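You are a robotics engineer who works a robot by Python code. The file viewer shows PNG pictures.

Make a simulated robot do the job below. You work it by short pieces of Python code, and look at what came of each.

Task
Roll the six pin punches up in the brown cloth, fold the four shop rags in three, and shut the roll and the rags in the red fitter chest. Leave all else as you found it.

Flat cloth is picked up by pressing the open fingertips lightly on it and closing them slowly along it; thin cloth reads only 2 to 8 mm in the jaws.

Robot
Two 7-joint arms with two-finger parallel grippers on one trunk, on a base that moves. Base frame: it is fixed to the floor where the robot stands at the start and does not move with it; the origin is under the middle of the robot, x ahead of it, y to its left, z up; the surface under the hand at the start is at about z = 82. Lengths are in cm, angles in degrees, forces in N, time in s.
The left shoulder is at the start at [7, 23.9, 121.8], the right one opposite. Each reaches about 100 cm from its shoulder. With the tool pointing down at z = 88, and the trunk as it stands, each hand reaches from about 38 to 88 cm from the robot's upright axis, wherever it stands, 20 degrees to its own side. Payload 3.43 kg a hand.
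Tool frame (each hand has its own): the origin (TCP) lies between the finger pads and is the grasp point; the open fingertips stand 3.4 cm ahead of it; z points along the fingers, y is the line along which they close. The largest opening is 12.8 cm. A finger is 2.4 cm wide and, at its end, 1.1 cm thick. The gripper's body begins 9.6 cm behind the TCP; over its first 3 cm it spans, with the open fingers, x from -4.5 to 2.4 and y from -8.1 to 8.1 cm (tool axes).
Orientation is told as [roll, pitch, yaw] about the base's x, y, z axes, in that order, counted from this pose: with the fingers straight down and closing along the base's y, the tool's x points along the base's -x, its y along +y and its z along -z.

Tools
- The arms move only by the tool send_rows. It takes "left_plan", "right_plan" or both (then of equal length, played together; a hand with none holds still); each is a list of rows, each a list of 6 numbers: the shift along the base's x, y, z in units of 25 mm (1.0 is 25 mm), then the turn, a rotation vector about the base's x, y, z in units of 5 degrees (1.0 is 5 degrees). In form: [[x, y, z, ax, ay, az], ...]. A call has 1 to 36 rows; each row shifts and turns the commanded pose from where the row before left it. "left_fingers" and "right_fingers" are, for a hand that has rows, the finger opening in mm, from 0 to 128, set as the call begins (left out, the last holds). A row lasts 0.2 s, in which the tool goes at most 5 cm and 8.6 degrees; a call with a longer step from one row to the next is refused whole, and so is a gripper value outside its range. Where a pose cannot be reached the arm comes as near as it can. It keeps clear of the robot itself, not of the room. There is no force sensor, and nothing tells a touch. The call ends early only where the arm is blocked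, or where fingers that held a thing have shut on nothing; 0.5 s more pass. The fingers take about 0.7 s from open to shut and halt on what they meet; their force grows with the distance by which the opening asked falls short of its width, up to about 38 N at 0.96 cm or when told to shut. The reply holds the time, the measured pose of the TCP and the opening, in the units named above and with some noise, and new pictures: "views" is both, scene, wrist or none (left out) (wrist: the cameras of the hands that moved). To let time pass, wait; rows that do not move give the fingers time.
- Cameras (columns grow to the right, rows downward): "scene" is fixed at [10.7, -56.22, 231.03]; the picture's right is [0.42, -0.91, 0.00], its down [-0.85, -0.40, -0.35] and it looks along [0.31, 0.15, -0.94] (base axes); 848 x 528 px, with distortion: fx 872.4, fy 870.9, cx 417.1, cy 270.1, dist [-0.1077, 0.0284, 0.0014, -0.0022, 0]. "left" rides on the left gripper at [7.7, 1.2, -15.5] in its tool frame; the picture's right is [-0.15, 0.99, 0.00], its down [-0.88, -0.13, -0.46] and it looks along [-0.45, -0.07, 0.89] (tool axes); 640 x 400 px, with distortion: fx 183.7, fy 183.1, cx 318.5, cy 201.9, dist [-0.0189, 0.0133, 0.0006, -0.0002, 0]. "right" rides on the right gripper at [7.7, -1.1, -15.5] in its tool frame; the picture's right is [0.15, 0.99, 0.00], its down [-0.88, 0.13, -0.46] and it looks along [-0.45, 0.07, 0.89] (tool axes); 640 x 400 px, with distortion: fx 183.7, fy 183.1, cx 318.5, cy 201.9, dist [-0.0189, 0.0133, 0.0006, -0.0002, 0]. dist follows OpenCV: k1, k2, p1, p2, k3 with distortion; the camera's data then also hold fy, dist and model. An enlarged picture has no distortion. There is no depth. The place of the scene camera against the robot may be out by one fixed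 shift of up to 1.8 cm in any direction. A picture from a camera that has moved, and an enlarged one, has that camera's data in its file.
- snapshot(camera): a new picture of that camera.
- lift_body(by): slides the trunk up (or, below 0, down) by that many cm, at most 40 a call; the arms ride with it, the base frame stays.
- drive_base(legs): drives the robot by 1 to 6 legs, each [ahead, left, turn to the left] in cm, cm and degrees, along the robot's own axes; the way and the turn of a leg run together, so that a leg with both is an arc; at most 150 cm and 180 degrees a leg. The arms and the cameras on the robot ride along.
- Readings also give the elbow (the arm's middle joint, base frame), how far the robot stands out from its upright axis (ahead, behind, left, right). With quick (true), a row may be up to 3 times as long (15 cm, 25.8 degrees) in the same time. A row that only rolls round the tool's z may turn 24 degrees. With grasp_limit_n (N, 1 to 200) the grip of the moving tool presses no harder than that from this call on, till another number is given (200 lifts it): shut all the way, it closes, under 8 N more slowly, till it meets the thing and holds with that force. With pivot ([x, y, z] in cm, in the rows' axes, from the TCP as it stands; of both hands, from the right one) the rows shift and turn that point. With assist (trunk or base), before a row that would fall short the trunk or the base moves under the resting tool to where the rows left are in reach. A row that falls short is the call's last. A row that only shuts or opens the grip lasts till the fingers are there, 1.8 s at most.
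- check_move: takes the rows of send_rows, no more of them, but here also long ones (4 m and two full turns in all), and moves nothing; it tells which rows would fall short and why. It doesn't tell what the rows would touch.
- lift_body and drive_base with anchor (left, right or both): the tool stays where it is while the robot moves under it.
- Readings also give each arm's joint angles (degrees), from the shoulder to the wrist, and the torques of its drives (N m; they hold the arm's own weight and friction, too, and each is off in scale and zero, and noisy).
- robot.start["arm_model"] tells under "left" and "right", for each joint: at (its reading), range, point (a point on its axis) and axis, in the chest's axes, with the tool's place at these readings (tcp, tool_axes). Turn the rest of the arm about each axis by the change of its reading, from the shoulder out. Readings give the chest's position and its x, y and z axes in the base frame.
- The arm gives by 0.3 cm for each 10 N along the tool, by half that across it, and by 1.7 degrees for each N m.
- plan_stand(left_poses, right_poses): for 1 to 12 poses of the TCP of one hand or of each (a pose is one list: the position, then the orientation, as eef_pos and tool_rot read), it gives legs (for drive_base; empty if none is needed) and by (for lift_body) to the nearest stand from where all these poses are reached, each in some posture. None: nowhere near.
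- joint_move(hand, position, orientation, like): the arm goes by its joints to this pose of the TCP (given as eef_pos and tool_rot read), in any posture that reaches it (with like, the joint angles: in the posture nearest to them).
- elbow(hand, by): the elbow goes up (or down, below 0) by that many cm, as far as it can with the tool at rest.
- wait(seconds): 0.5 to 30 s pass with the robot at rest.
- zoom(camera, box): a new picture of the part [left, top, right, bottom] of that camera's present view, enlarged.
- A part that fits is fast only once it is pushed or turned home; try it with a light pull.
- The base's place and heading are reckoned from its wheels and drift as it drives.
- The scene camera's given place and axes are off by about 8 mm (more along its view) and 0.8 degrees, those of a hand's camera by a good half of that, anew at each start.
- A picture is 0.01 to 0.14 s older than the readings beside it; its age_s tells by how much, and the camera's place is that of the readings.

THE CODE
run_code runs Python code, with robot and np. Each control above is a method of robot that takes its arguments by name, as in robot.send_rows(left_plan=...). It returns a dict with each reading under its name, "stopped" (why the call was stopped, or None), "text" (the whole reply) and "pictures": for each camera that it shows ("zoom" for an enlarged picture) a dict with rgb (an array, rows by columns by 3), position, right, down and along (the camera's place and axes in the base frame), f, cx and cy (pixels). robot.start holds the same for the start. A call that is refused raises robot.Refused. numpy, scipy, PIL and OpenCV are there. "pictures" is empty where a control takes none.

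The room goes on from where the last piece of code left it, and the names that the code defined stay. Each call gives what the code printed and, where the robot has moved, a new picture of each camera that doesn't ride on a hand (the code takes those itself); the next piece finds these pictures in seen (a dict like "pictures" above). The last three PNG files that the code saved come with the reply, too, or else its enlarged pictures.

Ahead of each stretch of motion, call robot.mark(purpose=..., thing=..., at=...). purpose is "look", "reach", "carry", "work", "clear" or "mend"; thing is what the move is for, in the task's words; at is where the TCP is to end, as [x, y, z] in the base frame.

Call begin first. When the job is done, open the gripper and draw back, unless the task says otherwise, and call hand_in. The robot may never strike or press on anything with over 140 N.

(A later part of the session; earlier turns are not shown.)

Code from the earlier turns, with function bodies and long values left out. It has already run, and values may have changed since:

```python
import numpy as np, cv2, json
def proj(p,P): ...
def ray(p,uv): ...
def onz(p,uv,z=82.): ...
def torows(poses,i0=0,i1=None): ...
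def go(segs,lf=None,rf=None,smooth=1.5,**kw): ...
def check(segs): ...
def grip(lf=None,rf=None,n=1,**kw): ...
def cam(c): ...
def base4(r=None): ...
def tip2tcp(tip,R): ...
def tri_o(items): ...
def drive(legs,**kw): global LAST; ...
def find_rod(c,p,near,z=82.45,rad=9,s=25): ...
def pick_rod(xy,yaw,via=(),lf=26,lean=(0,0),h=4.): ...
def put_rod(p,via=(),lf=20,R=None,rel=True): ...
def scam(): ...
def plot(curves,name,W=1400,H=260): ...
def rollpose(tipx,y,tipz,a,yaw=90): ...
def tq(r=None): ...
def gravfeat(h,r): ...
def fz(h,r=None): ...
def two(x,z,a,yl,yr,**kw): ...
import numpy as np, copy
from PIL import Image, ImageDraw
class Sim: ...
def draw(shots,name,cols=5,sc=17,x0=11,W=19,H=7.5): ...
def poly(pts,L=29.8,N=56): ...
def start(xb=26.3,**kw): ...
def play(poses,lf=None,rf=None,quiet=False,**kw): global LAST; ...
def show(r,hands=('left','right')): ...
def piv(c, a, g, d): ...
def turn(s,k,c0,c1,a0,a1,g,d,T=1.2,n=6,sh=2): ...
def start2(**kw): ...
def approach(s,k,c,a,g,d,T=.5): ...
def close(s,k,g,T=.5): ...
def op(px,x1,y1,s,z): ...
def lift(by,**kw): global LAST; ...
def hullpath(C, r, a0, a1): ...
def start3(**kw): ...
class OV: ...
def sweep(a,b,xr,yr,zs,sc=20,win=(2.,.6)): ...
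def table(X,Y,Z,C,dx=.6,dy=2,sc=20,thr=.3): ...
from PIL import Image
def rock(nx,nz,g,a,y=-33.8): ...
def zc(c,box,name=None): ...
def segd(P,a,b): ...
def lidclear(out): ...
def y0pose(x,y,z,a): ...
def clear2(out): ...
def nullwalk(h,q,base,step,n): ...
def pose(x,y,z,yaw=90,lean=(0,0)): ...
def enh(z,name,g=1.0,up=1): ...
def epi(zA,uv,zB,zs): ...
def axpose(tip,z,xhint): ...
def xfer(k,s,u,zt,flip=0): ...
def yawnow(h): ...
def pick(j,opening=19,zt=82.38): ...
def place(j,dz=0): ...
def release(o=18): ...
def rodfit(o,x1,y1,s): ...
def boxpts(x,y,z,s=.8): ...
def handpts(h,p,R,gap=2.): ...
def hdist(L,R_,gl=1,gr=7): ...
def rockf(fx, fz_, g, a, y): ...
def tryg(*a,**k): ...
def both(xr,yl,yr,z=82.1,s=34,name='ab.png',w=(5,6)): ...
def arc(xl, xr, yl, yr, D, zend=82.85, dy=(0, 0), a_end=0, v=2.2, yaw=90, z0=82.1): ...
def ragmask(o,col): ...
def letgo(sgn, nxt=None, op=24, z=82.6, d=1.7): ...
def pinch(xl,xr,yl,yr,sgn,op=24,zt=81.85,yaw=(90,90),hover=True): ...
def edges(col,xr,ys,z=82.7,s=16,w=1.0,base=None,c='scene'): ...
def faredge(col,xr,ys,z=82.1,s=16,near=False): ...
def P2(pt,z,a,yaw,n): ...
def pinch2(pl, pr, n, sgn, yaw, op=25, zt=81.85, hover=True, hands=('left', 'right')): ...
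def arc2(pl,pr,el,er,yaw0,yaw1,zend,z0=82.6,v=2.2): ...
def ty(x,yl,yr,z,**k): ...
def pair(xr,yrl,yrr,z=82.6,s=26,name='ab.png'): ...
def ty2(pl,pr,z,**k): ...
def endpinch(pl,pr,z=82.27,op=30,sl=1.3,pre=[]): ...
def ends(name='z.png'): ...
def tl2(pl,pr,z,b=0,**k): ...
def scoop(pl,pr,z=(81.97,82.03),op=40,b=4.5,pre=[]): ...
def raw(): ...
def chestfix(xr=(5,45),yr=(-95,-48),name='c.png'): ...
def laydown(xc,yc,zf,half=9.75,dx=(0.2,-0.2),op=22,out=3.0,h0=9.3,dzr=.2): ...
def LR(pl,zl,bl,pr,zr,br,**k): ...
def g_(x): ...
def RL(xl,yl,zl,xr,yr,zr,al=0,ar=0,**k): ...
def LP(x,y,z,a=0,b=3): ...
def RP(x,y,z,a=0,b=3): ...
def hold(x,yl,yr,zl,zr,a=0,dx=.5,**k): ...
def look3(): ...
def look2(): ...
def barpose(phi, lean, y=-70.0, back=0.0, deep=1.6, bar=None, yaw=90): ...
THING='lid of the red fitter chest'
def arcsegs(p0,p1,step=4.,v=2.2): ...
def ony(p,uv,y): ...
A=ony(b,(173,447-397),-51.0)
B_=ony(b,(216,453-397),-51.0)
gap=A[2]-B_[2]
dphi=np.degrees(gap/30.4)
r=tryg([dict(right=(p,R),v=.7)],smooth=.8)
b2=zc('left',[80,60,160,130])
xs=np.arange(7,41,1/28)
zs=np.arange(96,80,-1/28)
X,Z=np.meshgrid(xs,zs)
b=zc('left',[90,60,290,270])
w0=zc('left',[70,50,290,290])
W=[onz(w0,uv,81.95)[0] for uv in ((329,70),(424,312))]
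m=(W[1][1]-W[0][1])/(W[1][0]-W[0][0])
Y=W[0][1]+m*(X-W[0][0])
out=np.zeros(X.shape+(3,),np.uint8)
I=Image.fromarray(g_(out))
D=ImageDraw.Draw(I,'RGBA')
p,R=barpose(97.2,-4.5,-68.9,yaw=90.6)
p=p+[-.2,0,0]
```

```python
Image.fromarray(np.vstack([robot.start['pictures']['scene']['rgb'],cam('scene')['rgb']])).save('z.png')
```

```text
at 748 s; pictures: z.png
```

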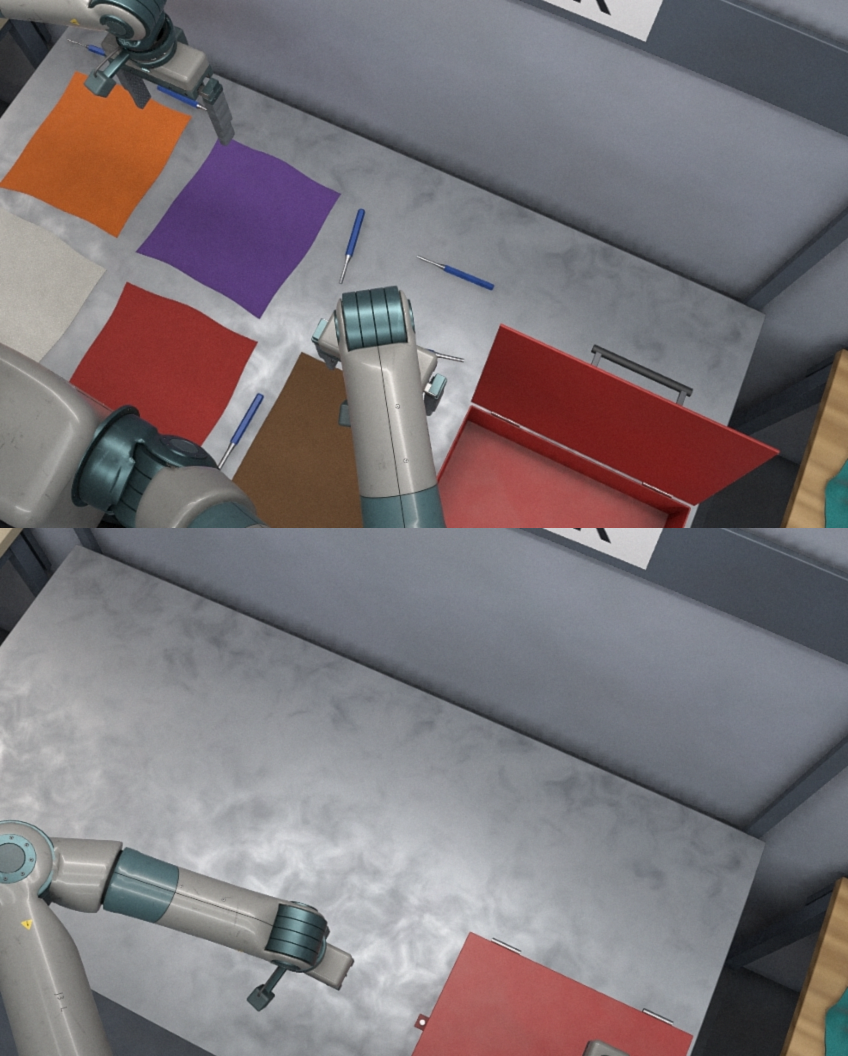

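Request:
hand_in()

```text
Handed in.
```

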